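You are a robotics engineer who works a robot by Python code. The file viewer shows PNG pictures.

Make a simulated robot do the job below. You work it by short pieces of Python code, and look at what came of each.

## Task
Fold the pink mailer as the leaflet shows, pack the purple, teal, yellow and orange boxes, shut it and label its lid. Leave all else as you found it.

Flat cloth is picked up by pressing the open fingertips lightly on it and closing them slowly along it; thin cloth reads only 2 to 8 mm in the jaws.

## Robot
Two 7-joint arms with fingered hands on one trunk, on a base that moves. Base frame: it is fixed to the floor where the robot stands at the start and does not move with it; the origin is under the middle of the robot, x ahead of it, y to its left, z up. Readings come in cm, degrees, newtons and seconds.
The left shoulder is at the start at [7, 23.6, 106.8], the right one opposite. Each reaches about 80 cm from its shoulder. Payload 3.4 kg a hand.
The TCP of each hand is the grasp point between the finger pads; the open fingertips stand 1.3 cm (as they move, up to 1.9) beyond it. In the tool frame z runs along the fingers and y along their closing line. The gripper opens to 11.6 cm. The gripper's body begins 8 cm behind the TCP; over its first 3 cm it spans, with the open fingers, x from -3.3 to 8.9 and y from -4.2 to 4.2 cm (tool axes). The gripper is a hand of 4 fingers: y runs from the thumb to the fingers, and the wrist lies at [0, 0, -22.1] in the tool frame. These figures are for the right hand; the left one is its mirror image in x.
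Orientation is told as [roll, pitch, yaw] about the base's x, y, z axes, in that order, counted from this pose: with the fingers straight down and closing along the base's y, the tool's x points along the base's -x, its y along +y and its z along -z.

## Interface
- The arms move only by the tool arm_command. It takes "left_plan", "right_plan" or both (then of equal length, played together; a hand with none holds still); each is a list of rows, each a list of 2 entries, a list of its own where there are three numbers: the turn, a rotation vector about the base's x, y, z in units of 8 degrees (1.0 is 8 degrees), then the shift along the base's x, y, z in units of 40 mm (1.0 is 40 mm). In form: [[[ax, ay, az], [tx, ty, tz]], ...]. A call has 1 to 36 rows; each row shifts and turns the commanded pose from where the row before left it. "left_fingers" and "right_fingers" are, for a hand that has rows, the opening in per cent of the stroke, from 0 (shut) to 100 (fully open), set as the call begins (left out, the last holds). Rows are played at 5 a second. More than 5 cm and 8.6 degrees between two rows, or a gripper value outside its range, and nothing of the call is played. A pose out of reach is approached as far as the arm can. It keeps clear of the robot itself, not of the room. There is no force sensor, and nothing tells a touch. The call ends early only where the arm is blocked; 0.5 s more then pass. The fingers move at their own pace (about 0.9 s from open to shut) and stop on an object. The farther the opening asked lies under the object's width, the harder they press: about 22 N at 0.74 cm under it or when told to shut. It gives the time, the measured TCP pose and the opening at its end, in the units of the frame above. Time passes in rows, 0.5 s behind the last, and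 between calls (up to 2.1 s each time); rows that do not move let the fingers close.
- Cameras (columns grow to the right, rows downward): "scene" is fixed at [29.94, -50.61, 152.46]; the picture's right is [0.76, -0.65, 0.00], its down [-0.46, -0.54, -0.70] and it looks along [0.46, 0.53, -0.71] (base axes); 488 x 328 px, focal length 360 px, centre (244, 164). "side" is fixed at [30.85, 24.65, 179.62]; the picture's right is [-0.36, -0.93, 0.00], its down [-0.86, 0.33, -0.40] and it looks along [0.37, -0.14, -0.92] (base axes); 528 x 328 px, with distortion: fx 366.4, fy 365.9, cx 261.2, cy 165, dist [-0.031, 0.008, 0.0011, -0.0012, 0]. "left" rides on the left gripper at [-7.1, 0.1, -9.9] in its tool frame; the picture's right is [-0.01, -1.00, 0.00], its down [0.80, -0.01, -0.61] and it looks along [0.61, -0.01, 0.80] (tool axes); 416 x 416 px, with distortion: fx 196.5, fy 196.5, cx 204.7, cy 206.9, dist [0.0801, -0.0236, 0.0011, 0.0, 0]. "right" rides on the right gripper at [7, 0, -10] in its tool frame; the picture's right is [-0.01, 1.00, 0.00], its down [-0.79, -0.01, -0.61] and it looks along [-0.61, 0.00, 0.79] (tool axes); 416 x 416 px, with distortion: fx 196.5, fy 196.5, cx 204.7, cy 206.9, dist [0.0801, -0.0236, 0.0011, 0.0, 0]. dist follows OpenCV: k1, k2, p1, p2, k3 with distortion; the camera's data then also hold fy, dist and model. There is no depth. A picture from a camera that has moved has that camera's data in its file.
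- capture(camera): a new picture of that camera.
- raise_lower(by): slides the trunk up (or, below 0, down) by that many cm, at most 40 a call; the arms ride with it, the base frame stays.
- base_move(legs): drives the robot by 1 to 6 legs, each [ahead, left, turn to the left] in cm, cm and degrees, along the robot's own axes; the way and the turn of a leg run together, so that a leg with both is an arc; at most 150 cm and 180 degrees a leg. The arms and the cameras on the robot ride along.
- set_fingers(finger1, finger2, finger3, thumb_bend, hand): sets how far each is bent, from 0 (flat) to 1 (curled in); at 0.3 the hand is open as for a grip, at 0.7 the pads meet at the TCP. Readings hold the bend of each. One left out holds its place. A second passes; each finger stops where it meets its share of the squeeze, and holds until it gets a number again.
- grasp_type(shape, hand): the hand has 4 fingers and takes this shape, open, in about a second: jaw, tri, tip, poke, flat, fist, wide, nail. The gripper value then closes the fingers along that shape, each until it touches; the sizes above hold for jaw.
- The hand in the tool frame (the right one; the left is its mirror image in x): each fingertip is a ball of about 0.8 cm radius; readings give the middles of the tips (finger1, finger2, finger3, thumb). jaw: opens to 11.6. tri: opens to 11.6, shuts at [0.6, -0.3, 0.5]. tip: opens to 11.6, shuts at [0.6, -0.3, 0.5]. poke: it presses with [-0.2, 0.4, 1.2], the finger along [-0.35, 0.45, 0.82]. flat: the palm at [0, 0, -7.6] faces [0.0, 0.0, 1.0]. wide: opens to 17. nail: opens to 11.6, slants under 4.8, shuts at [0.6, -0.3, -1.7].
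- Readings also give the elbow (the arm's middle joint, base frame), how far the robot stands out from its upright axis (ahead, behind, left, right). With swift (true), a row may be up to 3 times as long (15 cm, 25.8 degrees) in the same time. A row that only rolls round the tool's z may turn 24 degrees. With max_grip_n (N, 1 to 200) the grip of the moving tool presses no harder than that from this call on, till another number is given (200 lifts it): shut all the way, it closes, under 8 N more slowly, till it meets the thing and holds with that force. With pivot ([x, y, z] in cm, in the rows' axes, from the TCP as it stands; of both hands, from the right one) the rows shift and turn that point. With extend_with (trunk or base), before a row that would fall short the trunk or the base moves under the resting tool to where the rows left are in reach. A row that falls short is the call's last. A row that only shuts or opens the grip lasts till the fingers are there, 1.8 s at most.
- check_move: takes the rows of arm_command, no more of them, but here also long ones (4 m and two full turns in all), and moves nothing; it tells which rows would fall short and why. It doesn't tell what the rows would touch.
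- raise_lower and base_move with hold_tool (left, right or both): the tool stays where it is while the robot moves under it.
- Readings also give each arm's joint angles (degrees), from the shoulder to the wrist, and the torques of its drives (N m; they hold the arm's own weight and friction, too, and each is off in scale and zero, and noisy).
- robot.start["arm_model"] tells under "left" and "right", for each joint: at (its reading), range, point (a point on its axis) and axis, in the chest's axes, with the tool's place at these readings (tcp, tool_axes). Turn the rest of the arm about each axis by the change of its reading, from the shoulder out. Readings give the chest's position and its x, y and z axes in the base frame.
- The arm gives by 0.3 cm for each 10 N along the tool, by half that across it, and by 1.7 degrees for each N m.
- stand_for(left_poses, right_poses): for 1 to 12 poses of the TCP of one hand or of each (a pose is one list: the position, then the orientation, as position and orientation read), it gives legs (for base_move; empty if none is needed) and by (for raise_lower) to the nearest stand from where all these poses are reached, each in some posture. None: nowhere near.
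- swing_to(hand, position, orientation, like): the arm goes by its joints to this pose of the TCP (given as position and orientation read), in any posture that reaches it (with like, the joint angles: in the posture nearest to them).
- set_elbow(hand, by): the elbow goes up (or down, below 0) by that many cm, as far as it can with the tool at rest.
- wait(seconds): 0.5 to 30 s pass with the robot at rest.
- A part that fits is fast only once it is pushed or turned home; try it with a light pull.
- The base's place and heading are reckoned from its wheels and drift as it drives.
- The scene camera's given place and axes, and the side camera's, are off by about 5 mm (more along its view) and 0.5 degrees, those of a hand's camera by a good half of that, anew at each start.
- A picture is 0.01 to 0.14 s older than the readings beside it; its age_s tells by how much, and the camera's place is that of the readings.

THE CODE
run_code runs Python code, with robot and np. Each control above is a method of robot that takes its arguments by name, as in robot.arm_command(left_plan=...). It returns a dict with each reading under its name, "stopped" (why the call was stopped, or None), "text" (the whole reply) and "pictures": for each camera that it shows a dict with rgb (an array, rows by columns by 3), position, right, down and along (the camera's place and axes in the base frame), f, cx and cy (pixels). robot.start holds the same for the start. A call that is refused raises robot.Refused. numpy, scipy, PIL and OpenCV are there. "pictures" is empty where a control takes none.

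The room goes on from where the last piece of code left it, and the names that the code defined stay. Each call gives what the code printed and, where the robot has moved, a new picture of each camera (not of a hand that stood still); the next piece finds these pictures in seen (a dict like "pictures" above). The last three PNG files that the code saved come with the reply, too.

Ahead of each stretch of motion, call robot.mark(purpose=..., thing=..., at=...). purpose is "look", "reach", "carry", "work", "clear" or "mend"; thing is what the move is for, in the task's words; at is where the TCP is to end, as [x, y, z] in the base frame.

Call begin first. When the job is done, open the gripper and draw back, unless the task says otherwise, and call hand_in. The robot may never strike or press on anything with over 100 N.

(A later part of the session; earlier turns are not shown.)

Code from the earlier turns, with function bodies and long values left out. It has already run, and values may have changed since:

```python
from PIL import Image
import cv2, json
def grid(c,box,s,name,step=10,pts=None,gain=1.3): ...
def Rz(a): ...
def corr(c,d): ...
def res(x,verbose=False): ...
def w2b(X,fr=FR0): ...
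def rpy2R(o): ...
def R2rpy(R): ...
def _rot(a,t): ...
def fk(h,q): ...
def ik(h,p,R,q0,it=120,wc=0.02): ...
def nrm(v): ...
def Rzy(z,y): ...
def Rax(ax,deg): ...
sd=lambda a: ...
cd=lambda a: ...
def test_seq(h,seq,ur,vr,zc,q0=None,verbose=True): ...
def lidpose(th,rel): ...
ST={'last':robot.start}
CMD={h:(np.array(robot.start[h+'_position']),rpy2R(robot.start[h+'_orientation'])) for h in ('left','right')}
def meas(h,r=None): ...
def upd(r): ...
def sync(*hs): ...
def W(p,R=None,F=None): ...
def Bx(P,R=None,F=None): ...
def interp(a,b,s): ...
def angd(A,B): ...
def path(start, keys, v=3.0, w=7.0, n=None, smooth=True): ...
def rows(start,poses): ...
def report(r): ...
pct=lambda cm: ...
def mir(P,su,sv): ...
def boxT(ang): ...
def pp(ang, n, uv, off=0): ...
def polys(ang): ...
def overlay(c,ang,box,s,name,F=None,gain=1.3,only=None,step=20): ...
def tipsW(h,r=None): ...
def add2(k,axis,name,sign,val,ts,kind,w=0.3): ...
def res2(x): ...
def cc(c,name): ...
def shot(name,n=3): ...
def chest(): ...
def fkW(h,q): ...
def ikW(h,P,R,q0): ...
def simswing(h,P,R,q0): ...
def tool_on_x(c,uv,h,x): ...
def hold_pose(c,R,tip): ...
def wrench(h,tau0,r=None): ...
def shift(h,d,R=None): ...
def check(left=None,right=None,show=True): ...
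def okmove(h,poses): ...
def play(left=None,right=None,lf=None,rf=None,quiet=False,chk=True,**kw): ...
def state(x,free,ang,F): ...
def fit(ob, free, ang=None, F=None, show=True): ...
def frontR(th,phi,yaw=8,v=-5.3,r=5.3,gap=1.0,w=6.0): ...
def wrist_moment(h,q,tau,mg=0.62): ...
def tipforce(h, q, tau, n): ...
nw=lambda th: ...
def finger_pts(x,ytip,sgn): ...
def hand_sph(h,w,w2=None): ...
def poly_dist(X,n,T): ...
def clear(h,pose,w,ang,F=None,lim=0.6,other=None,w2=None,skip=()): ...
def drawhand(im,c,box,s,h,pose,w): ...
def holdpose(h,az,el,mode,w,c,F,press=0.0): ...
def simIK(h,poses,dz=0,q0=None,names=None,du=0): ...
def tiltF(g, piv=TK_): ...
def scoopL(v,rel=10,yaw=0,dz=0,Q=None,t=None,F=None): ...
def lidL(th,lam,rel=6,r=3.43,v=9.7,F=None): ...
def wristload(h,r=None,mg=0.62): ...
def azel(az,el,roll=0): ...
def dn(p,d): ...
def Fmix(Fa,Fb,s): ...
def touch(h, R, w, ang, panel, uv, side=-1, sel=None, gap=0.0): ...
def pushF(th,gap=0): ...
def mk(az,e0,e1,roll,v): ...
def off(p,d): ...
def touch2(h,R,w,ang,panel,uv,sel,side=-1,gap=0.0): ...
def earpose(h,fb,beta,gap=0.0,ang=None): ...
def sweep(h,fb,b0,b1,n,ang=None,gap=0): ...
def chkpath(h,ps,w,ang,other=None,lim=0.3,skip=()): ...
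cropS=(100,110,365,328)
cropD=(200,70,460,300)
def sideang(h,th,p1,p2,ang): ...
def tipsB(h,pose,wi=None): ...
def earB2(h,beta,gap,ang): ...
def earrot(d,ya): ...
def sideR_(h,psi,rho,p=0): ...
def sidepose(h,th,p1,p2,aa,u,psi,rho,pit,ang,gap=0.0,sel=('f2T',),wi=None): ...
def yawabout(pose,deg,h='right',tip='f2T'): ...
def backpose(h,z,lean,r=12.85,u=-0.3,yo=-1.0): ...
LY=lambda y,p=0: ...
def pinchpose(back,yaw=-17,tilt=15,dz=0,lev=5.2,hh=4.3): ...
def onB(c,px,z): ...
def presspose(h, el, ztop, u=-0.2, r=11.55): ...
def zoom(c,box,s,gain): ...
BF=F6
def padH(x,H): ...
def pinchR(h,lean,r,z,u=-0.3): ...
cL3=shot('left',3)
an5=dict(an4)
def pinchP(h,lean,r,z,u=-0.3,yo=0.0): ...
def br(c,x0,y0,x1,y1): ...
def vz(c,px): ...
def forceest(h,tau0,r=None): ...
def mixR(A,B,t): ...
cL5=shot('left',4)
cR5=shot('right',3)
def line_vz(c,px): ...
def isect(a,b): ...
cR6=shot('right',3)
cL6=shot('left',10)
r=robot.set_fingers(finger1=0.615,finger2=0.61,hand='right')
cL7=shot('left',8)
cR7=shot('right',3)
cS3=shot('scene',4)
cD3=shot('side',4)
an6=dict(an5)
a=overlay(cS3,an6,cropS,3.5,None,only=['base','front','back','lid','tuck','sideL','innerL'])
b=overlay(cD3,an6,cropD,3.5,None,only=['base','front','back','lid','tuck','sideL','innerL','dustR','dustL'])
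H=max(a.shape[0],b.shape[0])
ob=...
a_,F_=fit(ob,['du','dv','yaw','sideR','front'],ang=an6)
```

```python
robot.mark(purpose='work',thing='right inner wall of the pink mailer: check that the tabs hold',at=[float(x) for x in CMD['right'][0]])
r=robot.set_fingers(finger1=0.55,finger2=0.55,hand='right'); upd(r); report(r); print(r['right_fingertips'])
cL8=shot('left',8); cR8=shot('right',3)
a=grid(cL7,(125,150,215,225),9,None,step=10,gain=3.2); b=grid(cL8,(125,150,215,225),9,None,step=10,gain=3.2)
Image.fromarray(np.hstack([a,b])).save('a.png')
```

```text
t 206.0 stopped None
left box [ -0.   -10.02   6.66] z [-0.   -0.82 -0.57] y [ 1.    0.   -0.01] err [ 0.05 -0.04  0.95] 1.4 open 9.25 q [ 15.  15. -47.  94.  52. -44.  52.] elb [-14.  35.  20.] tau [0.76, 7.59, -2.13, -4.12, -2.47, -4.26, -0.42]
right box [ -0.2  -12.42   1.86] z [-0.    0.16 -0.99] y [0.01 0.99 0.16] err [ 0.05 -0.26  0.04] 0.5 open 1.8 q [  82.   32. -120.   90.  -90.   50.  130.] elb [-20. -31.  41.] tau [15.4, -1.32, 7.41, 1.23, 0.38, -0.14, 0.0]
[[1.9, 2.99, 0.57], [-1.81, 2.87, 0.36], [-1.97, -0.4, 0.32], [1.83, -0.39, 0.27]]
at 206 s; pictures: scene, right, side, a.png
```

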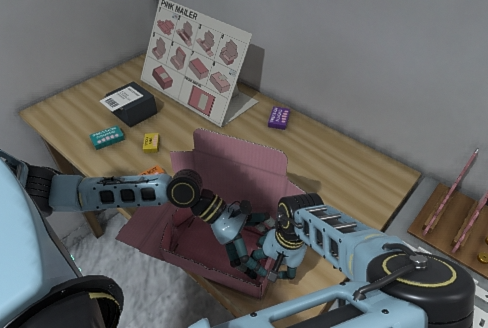

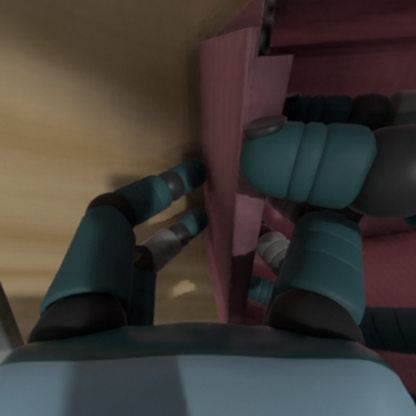

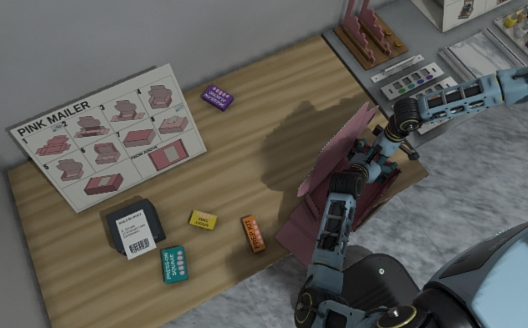

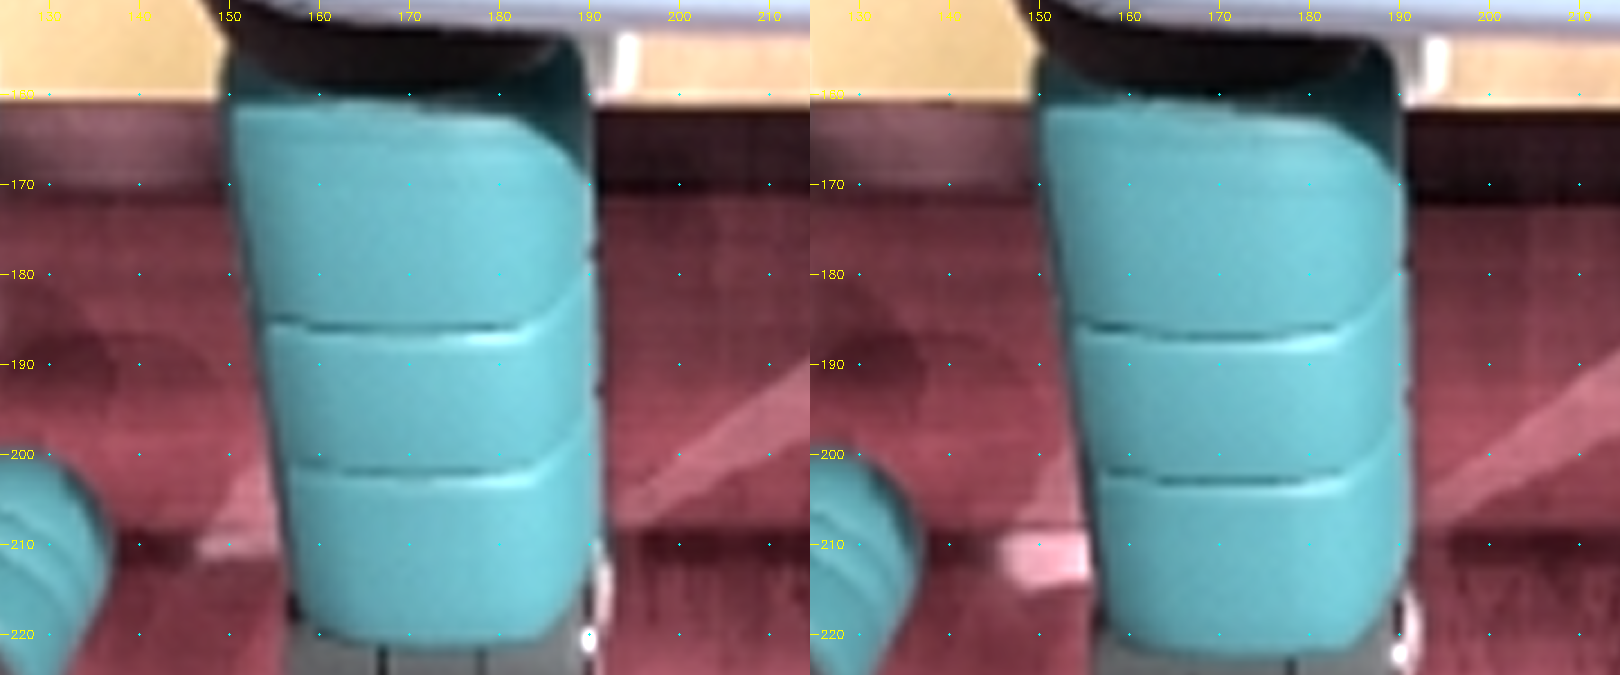

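```python
kup=(CMD['left'][0]+Rz(BF['a'])@np.array([0,0.9,2.6]),CMD['left'][1])
pl=path(CMD['left'],[(CMD['left'][0]+np.array([0,0,1.3]),CMD['left'][1],0.9),kup],n=3)
robot.mark(purpose='clear',thing='top of the right double wall of the pink mailer',at=[float(x) for x in kup[0]])
r=play(left=pl,max_grip_n=200)
cL9=shot('left',8); cR9=shot('right',3)
grid(cL9,(100,130,310,230),7,'a.png',step=10,gain=3.0)
a=grid(cR8,(190,0,330,160),6,None,step=20,gain=2.4); b=grid(cR9,(190,0,330,160),6,None,step=20,gain=2.4)
Image.fromarray(np.hstack([a,b])).save('b.png')
for px in [(205,198),(205,200),(205,202)]: print(px,onB(cL9,px,0.12).round(2))
```

```text
t 207.2 stopped None
left box [-0.14 -8.98  8.15] z [ 0.01 -0.81 -0.59] y [1.   0.01 0.01] err [-0.09  0.1  -0.16] 0.5 open 9.22 q [ 15.  18. -46.  99.  50. -48.  56.] elb [-14.  36.  21.] tau [7.42, -2.49, 1.73, 5.23, 0.47, 0.76, 0.08]
right box [ -0.15 -12.44   1.8 ] z [-0.    0.16 -0.99] y [0.01 0.99 0.16] err [ 0.1  -0.28 -0.02] 0.3 open 1.89 q [  82.   32. -120.   90.  -90.   50.  130.] elb [-20. -31.  41.] tau [16.42, 0.0, 7.4, 0.28, 0.06, 0.05, -0.01]
(205, 198) [[  0.06 -11.68   0.12]]
(205, 200) [[  0.06 -11.46   0.12]]
(205, 202) [[  0.06 -11.25   0.12]]
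at 207 s; pictures: scene, left, side, a.png, b.png
```

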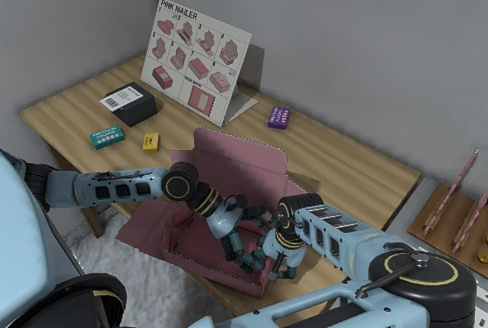

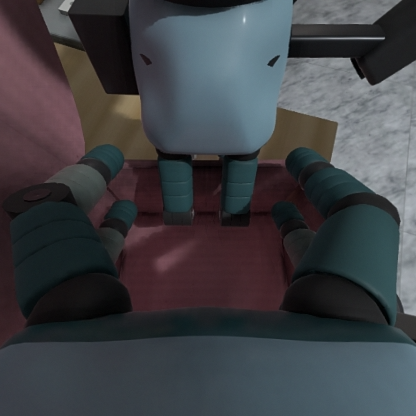

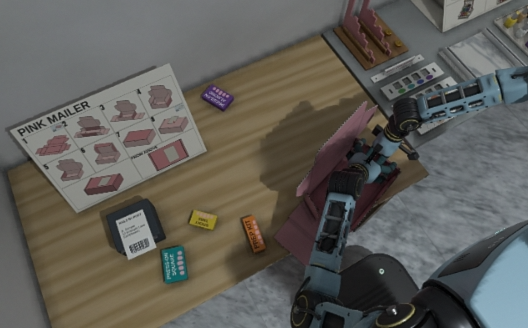

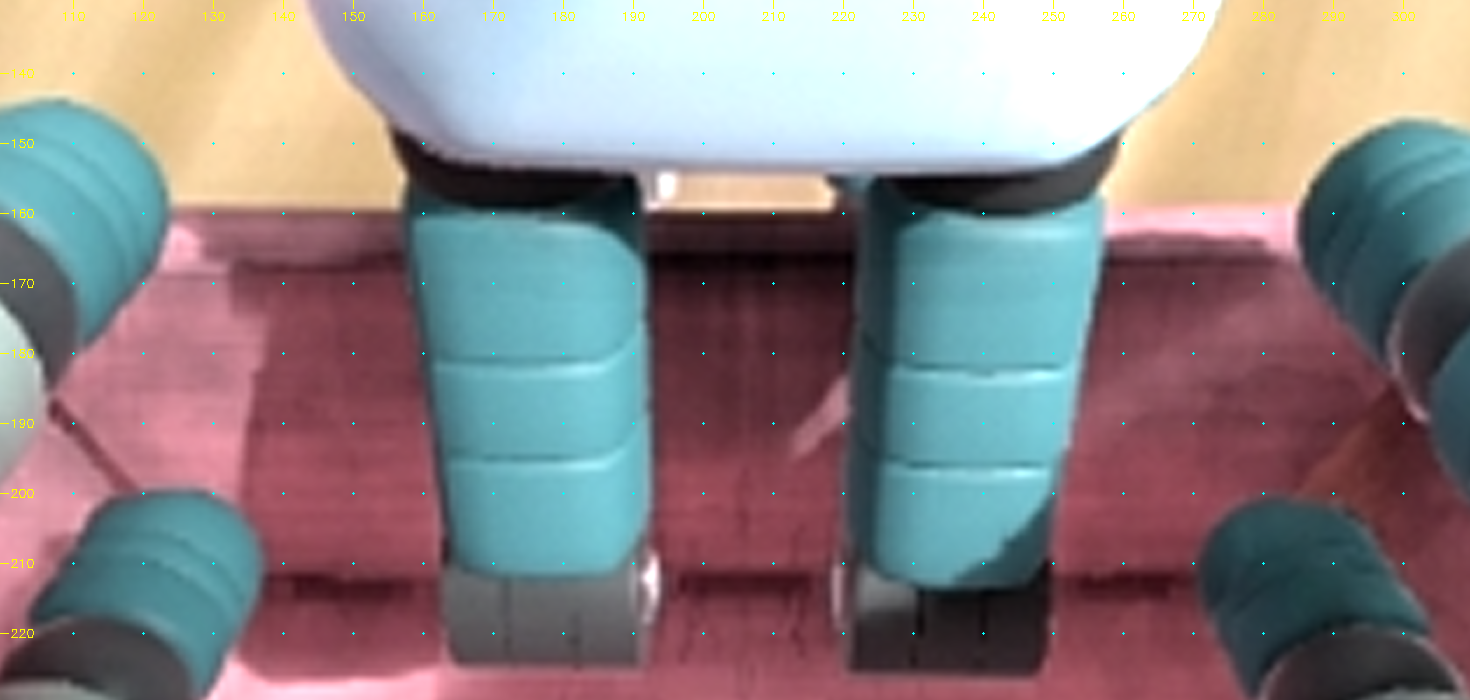

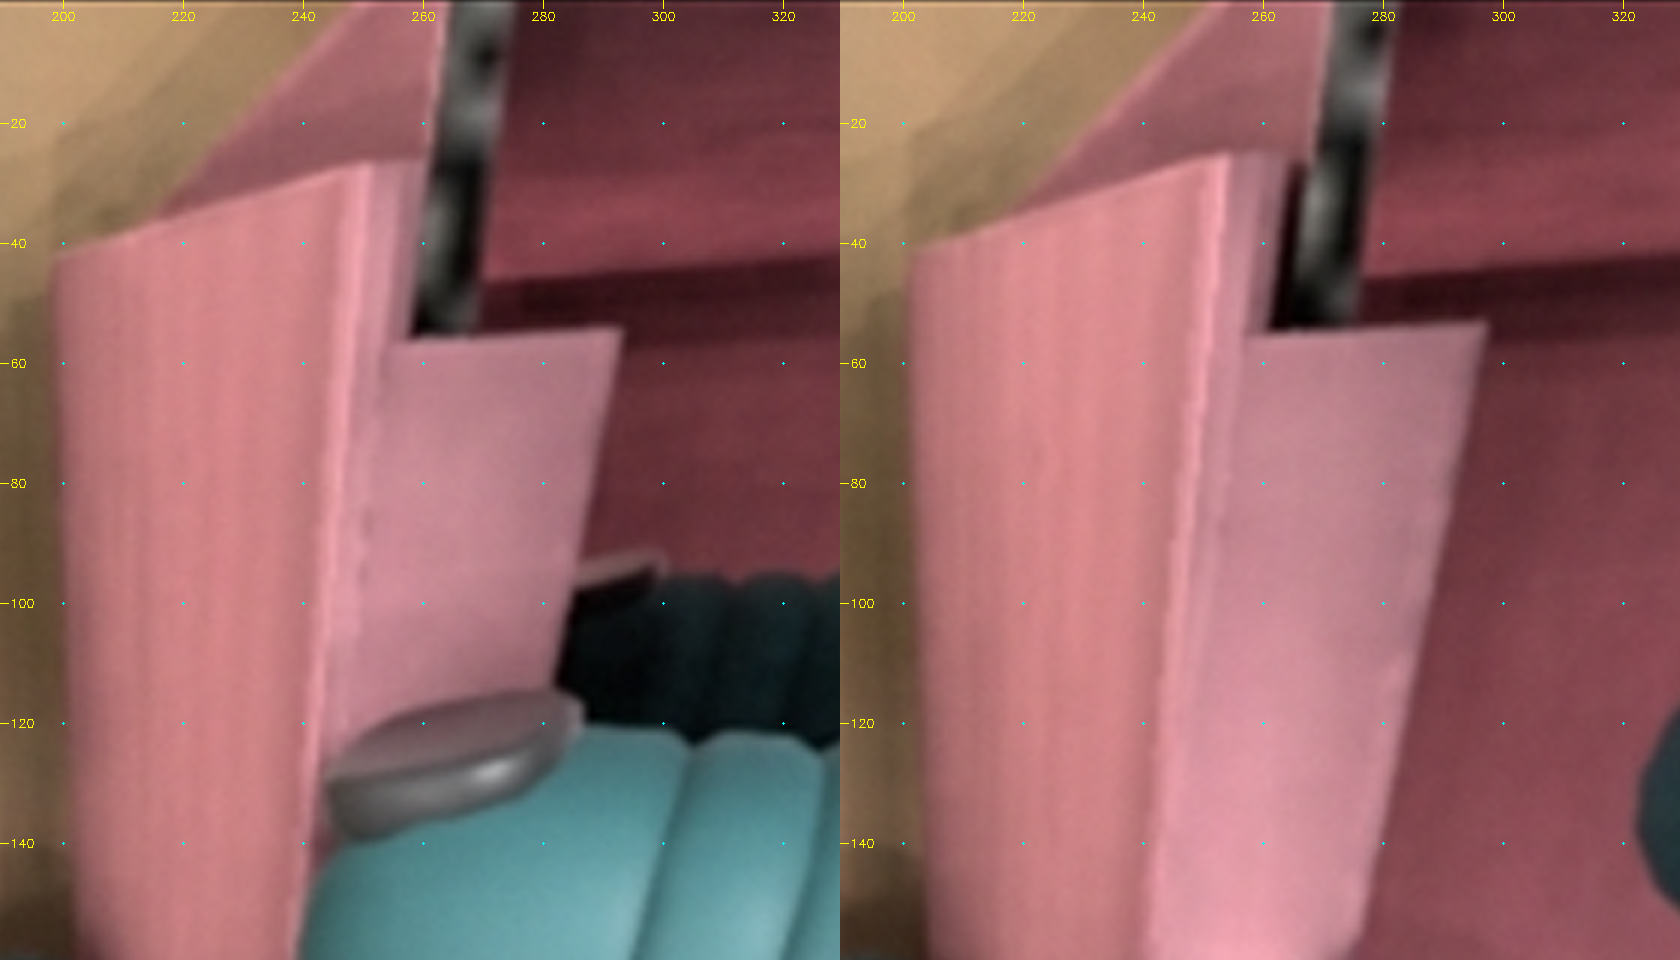

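```python
a=grid(cL3,(335,120,416,250),8,None,step=10,gain=2.2); b=grid(cL3,(150,120,200,250),8,None,step=10,gain=2.6); c=grid(cL3,(250,10,330,140),8,None,step=10,gain=2.0)
Image.fromarray(np.hstack([b,c,a])).save('a.png')
print(Bx(cL3['position']).round(2))
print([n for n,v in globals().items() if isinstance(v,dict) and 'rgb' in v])
```

```text
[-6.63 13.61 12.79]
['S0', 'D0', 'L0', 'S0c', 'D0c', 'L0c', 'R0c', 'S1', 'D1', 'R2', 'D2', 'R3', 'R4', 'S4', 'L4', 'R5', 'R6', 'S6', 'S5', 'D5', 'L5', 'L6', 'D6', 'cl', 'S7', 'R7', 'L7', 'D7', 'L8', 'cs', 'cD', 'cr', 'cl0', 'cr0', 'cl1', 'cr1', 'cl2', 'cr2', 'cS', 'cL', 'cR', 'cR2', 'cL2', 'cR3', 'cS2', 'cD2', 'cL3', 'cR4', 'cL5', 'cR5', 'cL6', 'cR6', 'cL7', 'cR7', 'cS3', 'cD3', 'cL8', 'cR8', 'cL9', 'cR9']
at 207 s; pictures: a.png
```

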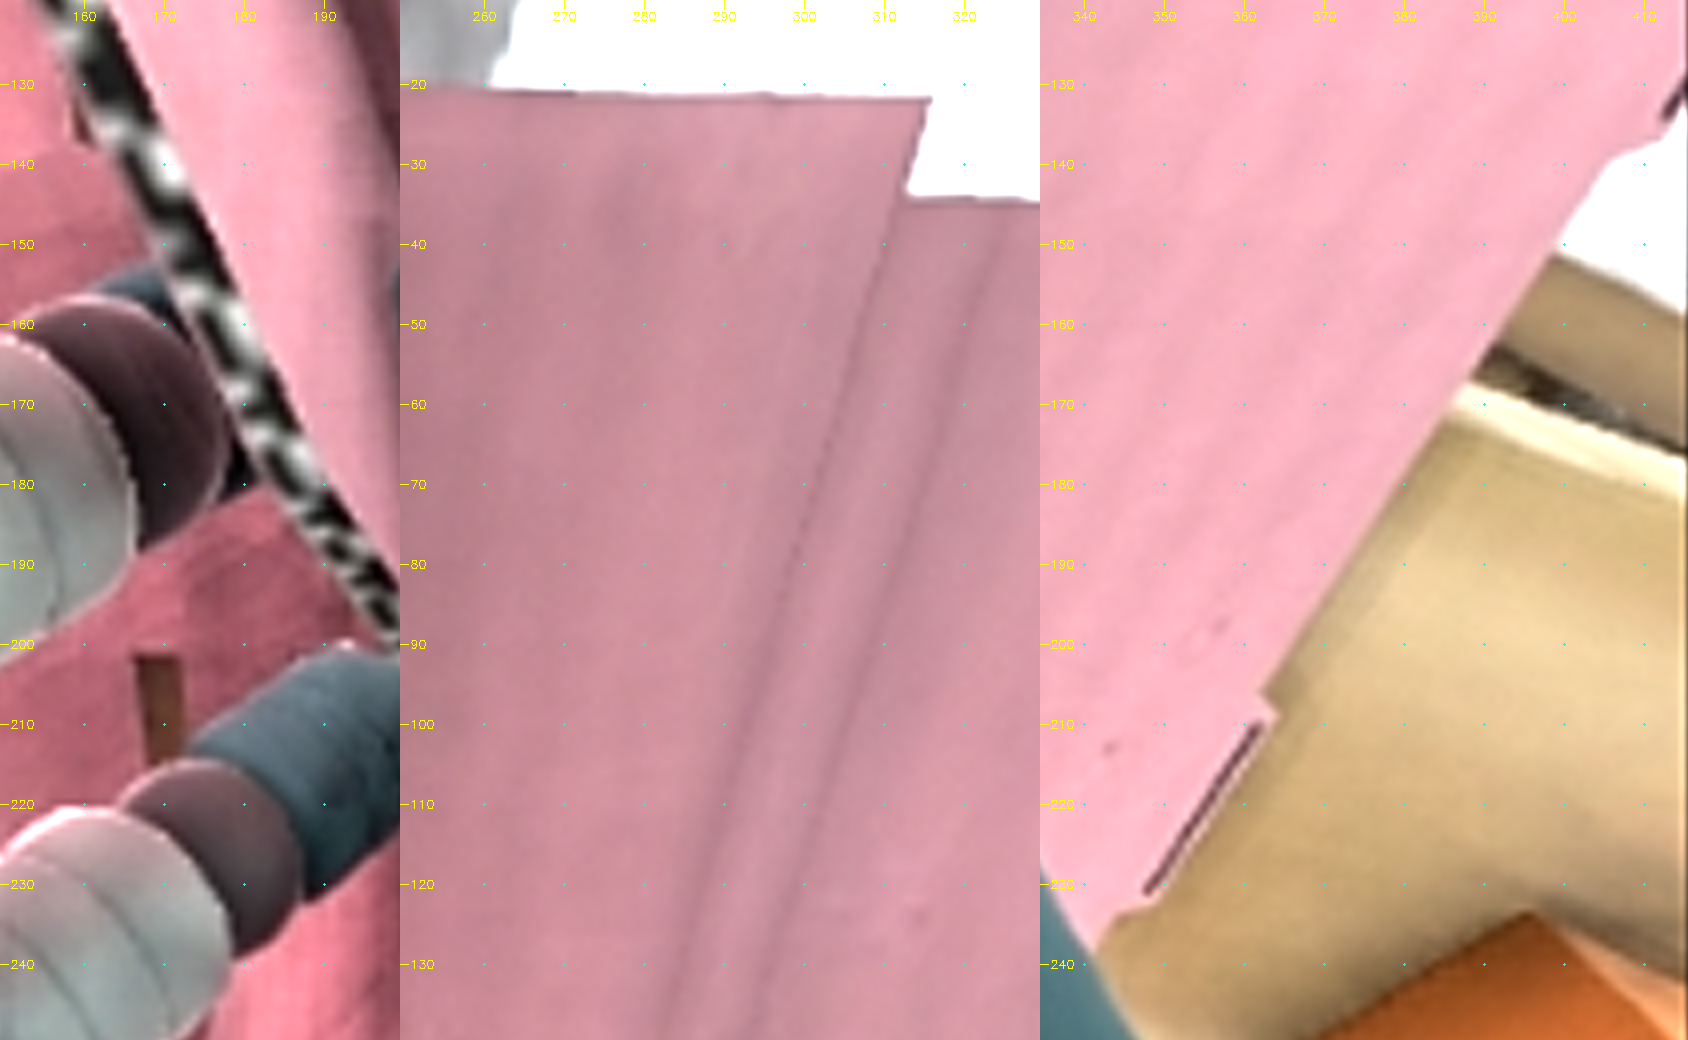

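```python
for nm,pxs in [('slot inner',[(166.2,201.5),(167.7,214)]),('slot outer',[(172.2,202),(172.8,212)]),('crease1',[(312.5,33.5),(299.5,78),(283,138)]),('crease2',[(325,35),(311,83),(294,136)]),('wall edge',[(405.5,140),(385,173),(362,206),(343.5,234)]),('tab edge',[(364.2,209),(348.7,232.5),(412.5,136.5)]),('strip',[(361.5,210),(347.7,231),(412.5,134.5)])]:
    print(nm,np.array([onB(cL3,p,0.1)[0,:2] for p in pxs]).round(2).tolist())
ims=[]
for n in ['L0c','R0c','R2','R3','R4','L4','R5','R6','L5','L6','R7','L7','L8','cl','cr','cl0','cr0','cl1','cr1','cl2','cr2']:
    c=globals()[n]; im=np.ascontiguousarray(np.clip(cv2.resize(c['rgb'],(280,280)).astype(float)*1.6,0,255).astype(np.uint8)); cv2.putText(im,n,(5,20),0,0.7,(255,255,0),2); ims.append(im)
while len(ims)%7: ims.append(ims[-1]*0)
Image.fromarray(np.vstack([np.hstack(ims[i:i+7]) for i in range(0,len(ims),7)])).save('a.png')
```

```text
slot inner [[2.6, 10.62], [3.89, 10.61]]
slot outer [[2.64, 11.09], [3.67, 11.05]]
crease1 [[-7.24, 18.63], [-5.53, 18.58], [-2.45, 18.56]]
crease2 [[-7.18, 19.23], [-5.31, 19.26], [-2.57, 19.21]]
wall edge [[-2.27, 25.98], [-0.02, 26.04], [2.84, 25.92], [5.91, 25.86]]
tab edge [[3.13, 26.23], [5.72, 26.2], [-2.48, 26.26]]
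strip [[3.23, 26.07], [5.54, 26.05], [-2.6, 26.18]]
at 207 s; pictures: a.png
```

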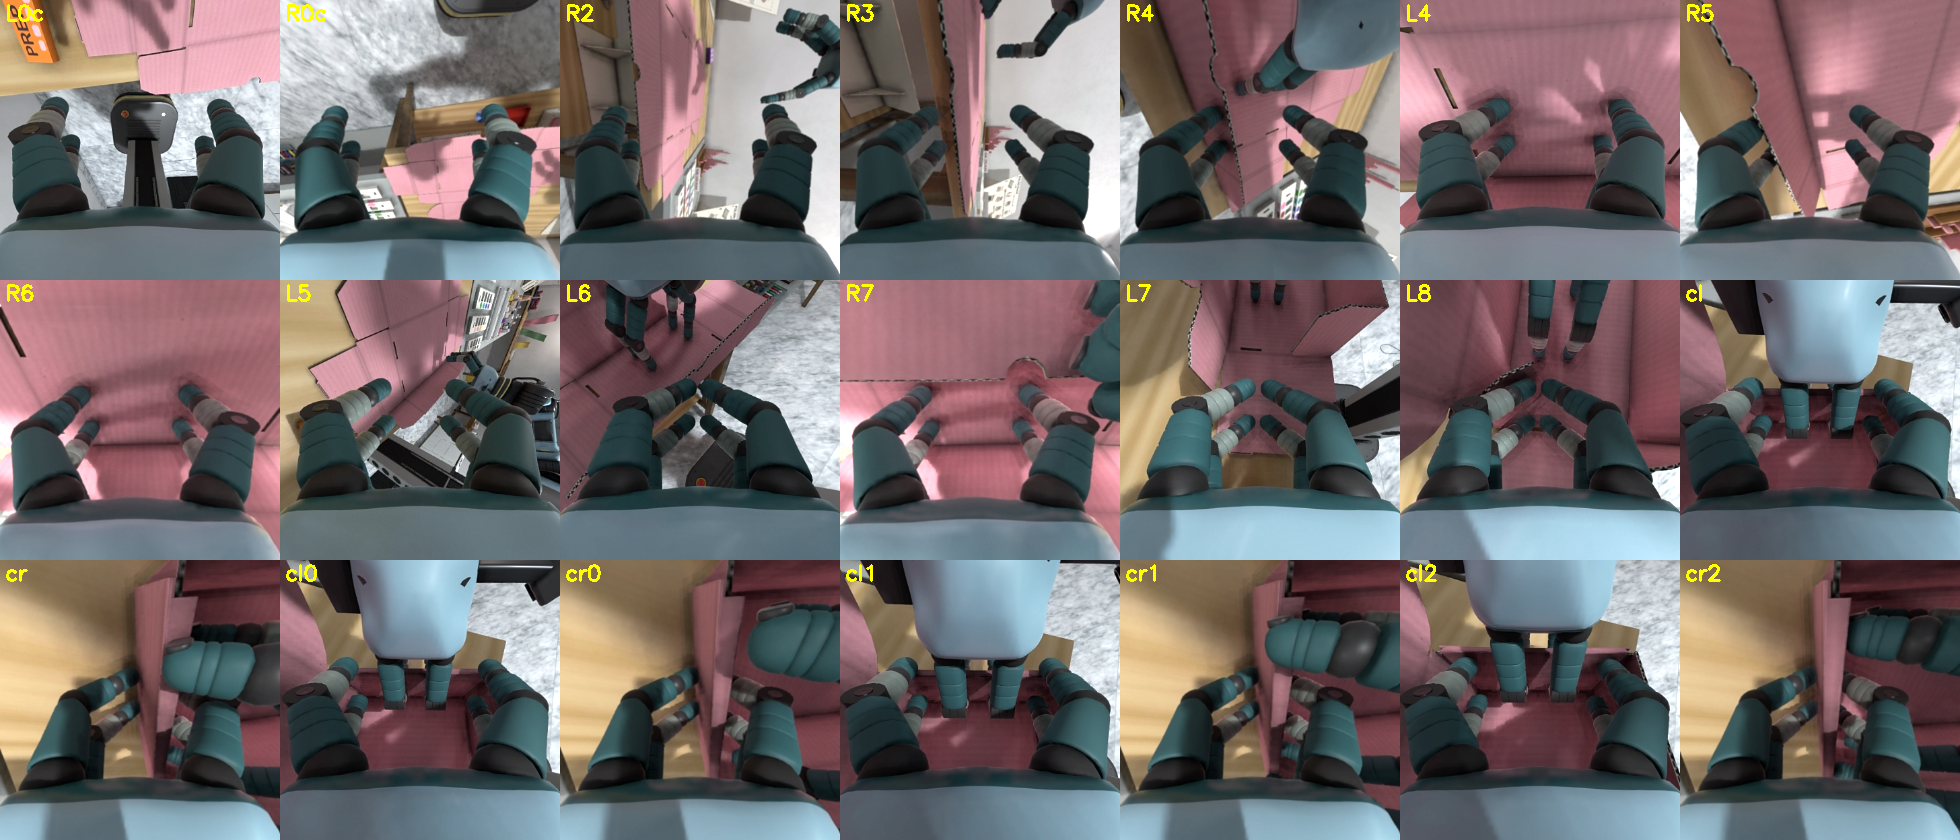

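```python
robot.mark(purpose='work',thing='right inner wall of the pink mailer: press it out against the ears',at=[float(x) for x in CMD['right'][0]])
r=robot.set_fingers(finger1=0.68,finger2=0.68,hand='right'); upd(r); report(r); print(r['right_fingertips'],r['right_bend'])
cL10=shot('left',8); cR10=shot('right',3)
grid(cL10,(100,130,310,230),7,'a.png',step=10,gain=3.0)
grid(cR10,(190,0,330,100),8,'b.png',step=10,gain=2.4)
for y in range(156,170,2): print(y,onB(cL10,(205,y),7.3).round(2))
```

```text
t 208.8 stopped None
left box [-0.13 -8.97  8.12] z [ 0.01 -0.81 -0.59] y [1.   0.01 0.01] err [-0.08  0.11 -0.19] 0.5 open 9.19 q [ 15.  18. -46.  99.  50. -48.  56.] elb [-14.  36.  21.] tau [6.79, -3.32, 2.14, 5.61, 0.43, 0.72, 0.21]
right box [ -0.14 -12.45   1.78] z [-0.    0.16 -0.99] y [0.01 0.99 0.16] err [ 0.11 -0.28 -0.04] 0.6 open 1.24 q [  82.   32. -120.   90.  -90.   50.  130.] elb [-20. -31.  41.] tau [16.67, 0.73, 6.91, 0.4, 0.02, 0.07, -0.01]
[[1.91, 2.4, 0.61], [-1.91, 2.42, 0.57], [-1.97, -0.4, 0.32], [1.84, -0.25, 0.18]] [0.59, 0.59, 0.73, 0.76]
156 [[  0.11 -12.25   7.3 ]]
158 [[  0.11 -12.09   7.3 ]]
160 [[  0.11 -11.94   7.3 ]]
162 [[  0.1  -11.79   7.3 ]]
164 [[  0.1  -11.63   7.3 ]]
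166 [[  0.1  -11.48   7.3 ]]
168 [[  0.1  -11.33   7.3 ]]
at 209 s; pictures: scene, right, side, a.png, b.png
```

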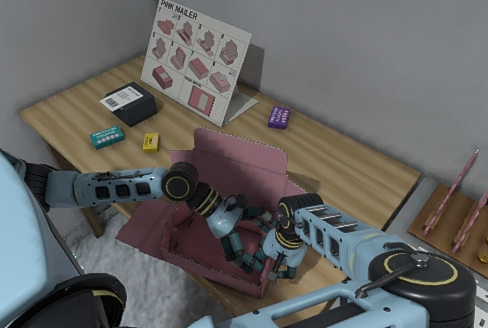

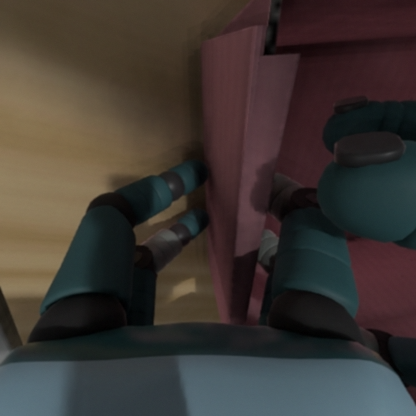

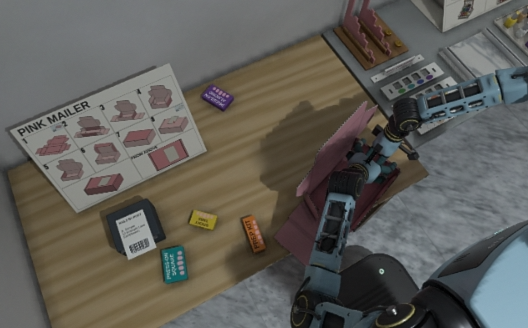

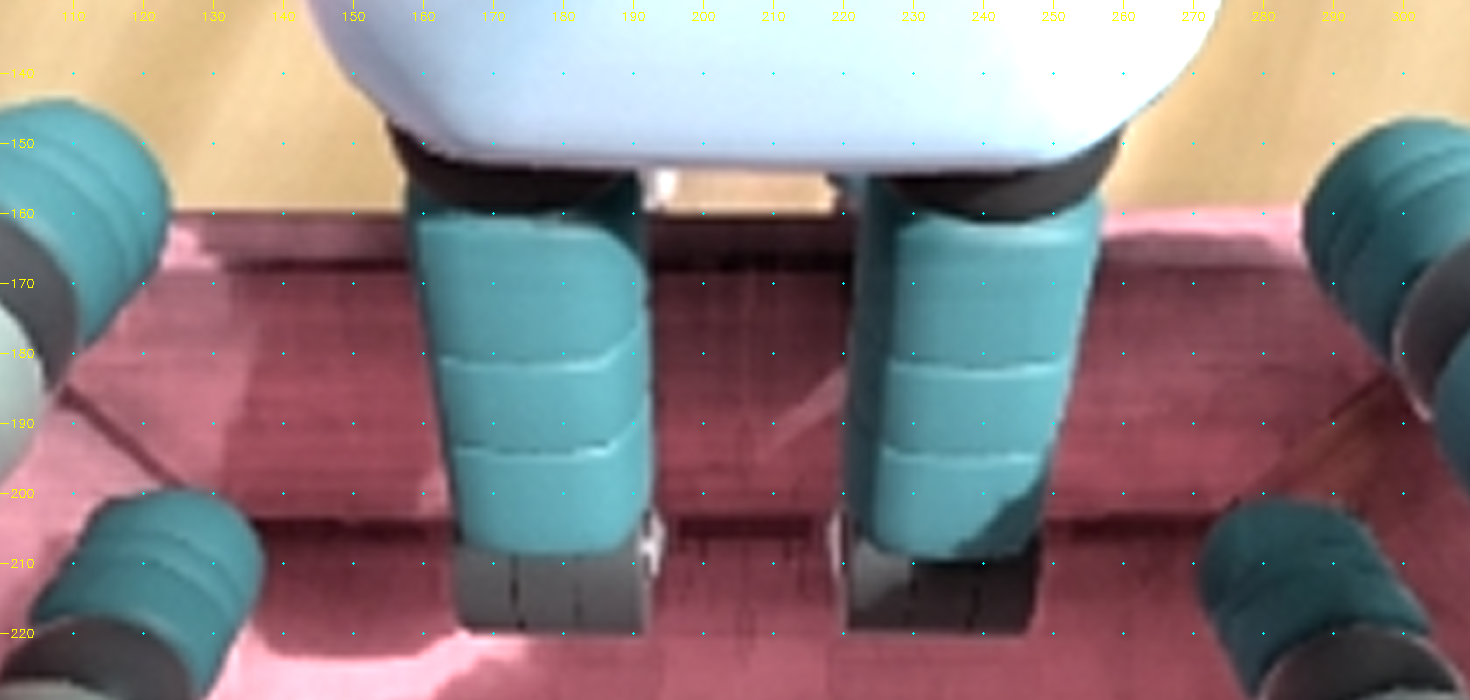

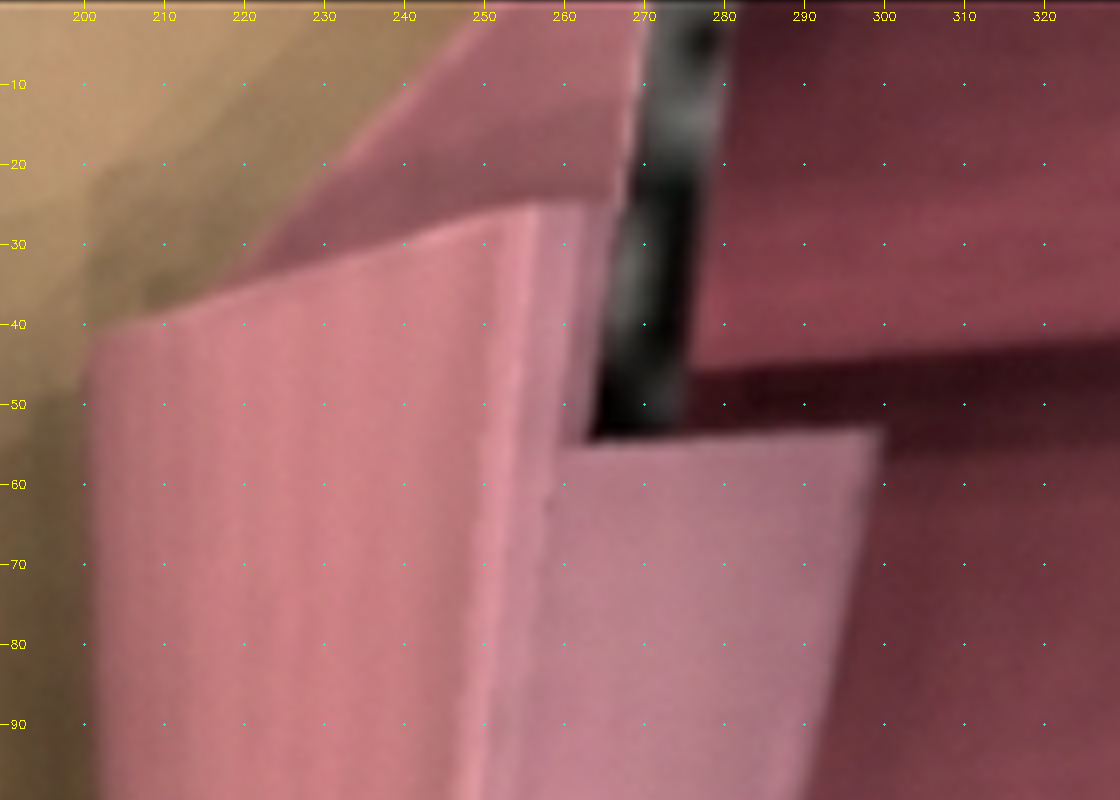

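```python
ka=presspose('left',36,7.85,u=-0.0,r=11.42)
pl=path(CMD['left'],[ka],n=2)+[ka]
robot.mark(purpose='work',thing='right inner wall of the pink mailer: press it out against the ears',at=[float(x) for x in ka[0]])
r=play(left=pl,right=[CMD['right']],rf=0,max_grip_n=16); print(r['right_fingertips'],r['right_bend'])
cL11=shot('left',8); cR11=shot('right',3)
grid(cL11,(100,130,310,230),7,'a.png',step=10,gain=3.0)
grid(cR11,(190,0,416,220),5,'b.png',step=20,gain=2.4)
for y in range(154,170,2): print(y,onB(cL11,(205,y),7.3).round(2))
p,R_=Bx(*meas('left')); print('ball',(p+R_@np.array([-1.9,0,0.5])).round(2))
```

```text
t 210.5 stopped None
left box [-0.13 -9.92  7.3 ] z [ 0.01 -0.81 -0.59] y [1.   0.01 0.01] err [-0.13 -0.02 -0.11] 0.5 open 9.19 q [ 15.  16. -47.  96.  50. -47.  55.] elb [-14.  35.  21.] tau [7.22, -3.52, 1.47, 5.66, 0.44, 0.73, 0.11]
right box [ -0.14 -12.41   1.78] z [-0.    0.15 -0.99] y [0.01 0.99 0.15] err [ 0.11 -0.25 -0.04] 0.5 open 0.55 q [  82.   32. -120.   91.  -90.   50.  130.] elb [-20. -31.  41.] tau [17.57, -0.42, 7.95, 0.72, 0.14, 0.01, 0.02]
[[1.88, 1.45, 0.44], [-1.92, 1.64, 0.4], [-1.84, -0.3, 0.41], [1.82, -0.51, 0.32]] [0.65, 0.64, 0.72, 0.74]
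154 [[  0.12 -12.59   7.3 ]]
156 [[  0.12 -12.45   7.3 ]]
158 [[  0.12 -12.31   7.3 ]]
160 [[  0.12 -12.16   7.3 ]]
162 [[  0.11 -12.02   7.3 ]]
164 [[  0.11 -11.88   7.3 ]]
166 [[  0.11 -11.74   7.3 ]]
168 [[  0.11 -11.6    7.3 ]]
ball [ -0.13 -11.44   8.54]
at 210 s; pictures: scene, right, left, side, a.png, b.png
```

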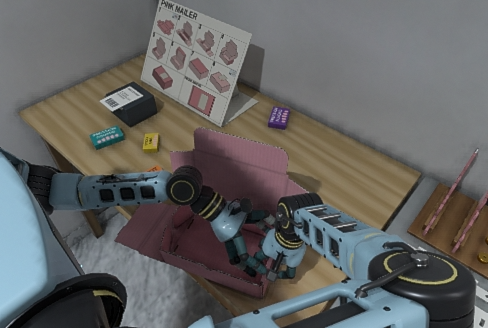

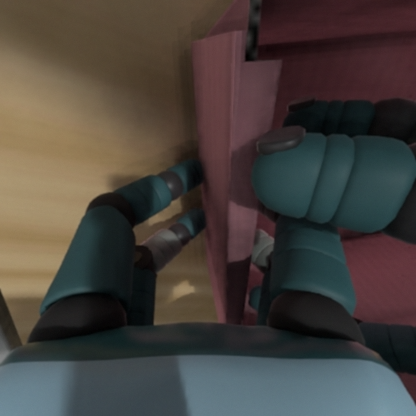

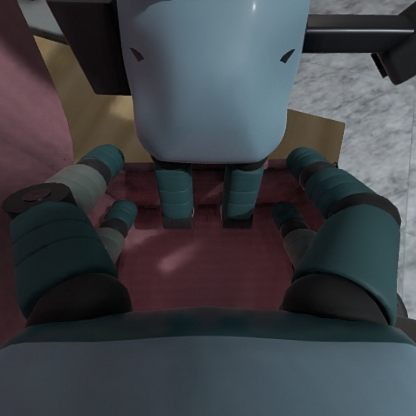

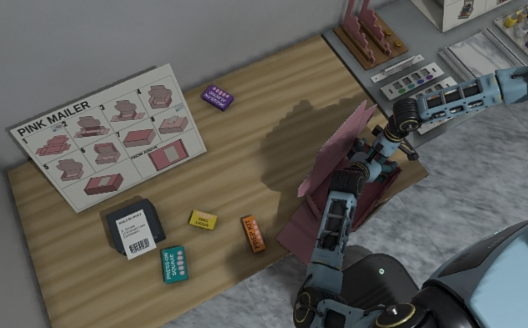

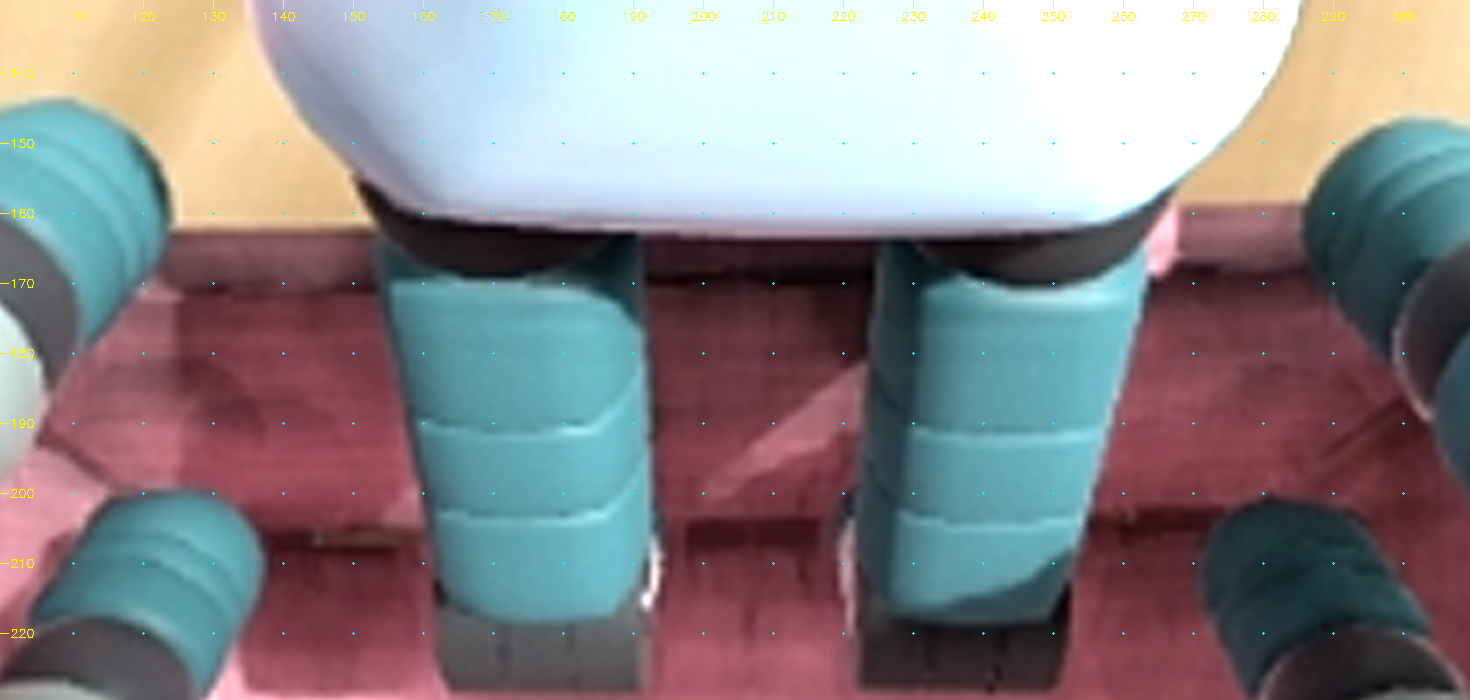

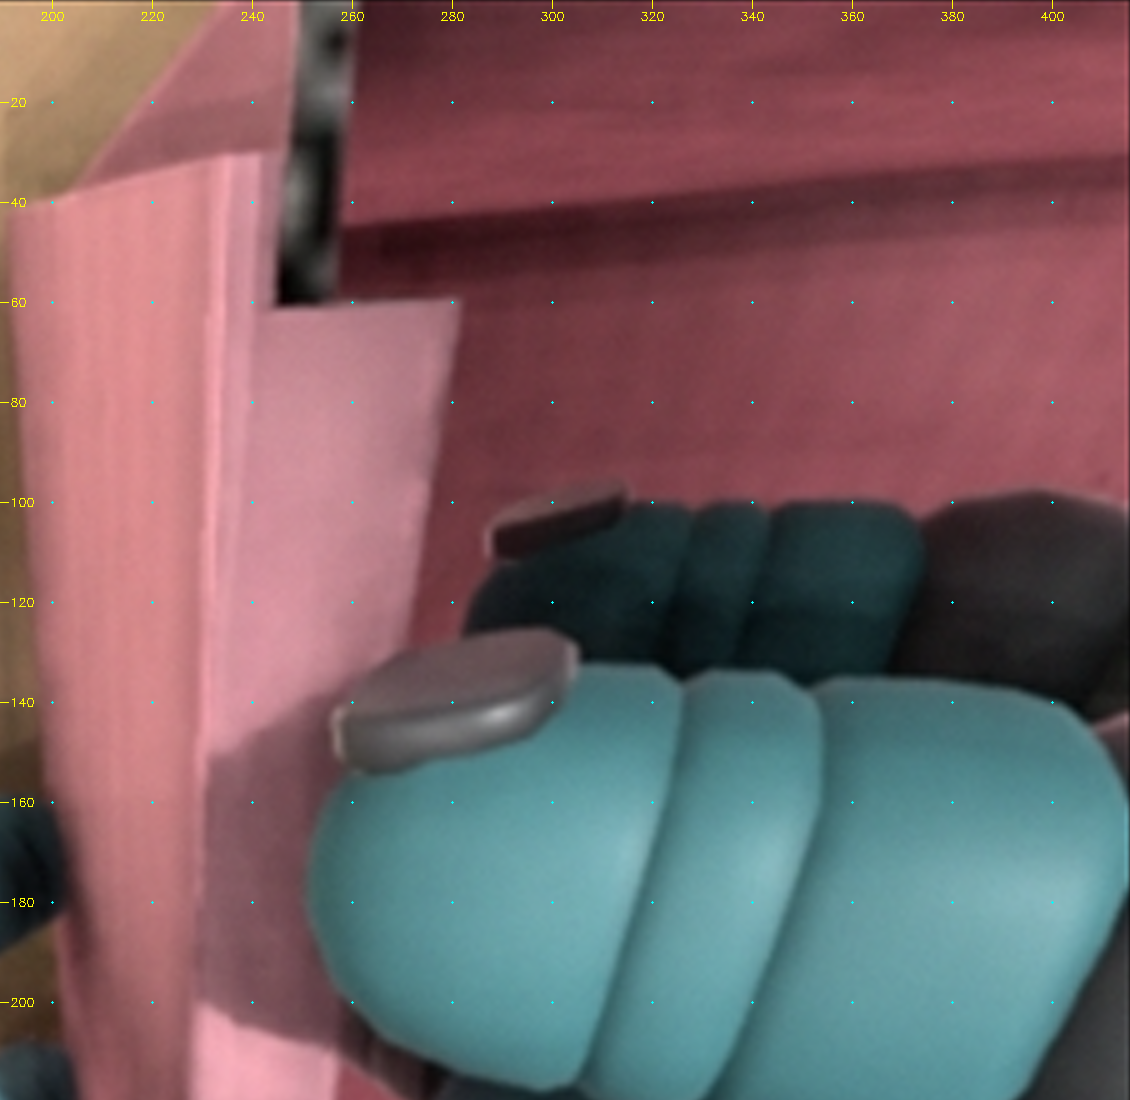

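```python
kb=presspose('left',36,5.65,u=0.0,r=11.46); p_,R_=Bx(*kb); kb=W(p_,Rz(-1.0)@R_)
pl=path(CMD['left'],[kb],n=5)+[kb]
robot.mark(purpose='work',thing='top of the right double wall of the pink mailer: press the tabs home',at=[float(x) for x in kb[0]])
r=play(left=pl,right=[CMD['right']],max_grip_n=11); print(r['text'][:0],r['left_fingertips'],r['right_fingertips'])
cL12=shot('left',8); cR12=shot('right',3)
grid(cL12,(100,130,310,230),7,'a.png',step=10,gain=3.0)
grid(cR12,(190,0,416,220),5,'b.png',step=20,gain=2.4)
for y in range(158,174,2): print(y,onB(cL12,(205,y),7.1).round(2))
p,R_=Bx(*meas('left')); print('ball',(p+R_@np.array([-1.9,0,0.45])).round(2)); print(set(r.keys())-set(ST['last'].keys()), len(r['text'].split('\n')))
```

```text
t 212.2 stopped None
left box [-0.03 -9.89  6.66] z [-0.01 -0.83 -0.56] y [ 1.   -0.01  0.  ] err [-0.03  0.05  1.45] 2.1 open 9.23 q [ 16.  16. -47.  93.  55. -44.  49.] elb [-14.  35.  20.] tau [-3.09, 12.1, -4.38, -7.79, -3.38, -6.65, -0.23]
right box [ -0.18 -12.27   1.73] z [-0.    0.15 -0.99] y [0.01 0.99 0.15] err [ 0.07 -0.11 -0.09] 0.6 open 0.54 q [  81.   32. -120.   90.  -90.   50.  130.] elb [-20. -31.  41.] tau [17.82, -0.21, 8.54, 1.75, 0.55, 0.05, -0.03]
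 [[-1.9, 5.42, 0.38], [1.91, 5.44, 0.51], [1.89, -5.39, 0.52], [-2.11, -5.54, 0.52]] [[1.88, 1.45, 0.44], [-1.92, 1.64, 0.4], [-1.93, -0.42, 0.43], [1.82, -0.51, 0.32]]
158 [[  0.19 -12.19   7.1 ]]
160 [[  0.2  -12.05   7.1 ]]
162 [[  0.2  -11.91   7.1 ]]
164 [[  0.2  -11.77   7.1 ]]
166 [[  0.2  -11.64   7.1 ]]
168 [[  0.2 -11.5   7.1]]
170 [[  0.2  -11.36   7.1 ]]
172 [[  0.2  -11.23   7.1 ]]
ball [ -0.05 -11.32   7.98]
set() 26
at 212 s; pictures: scene, left, side, a.png, b.png
```

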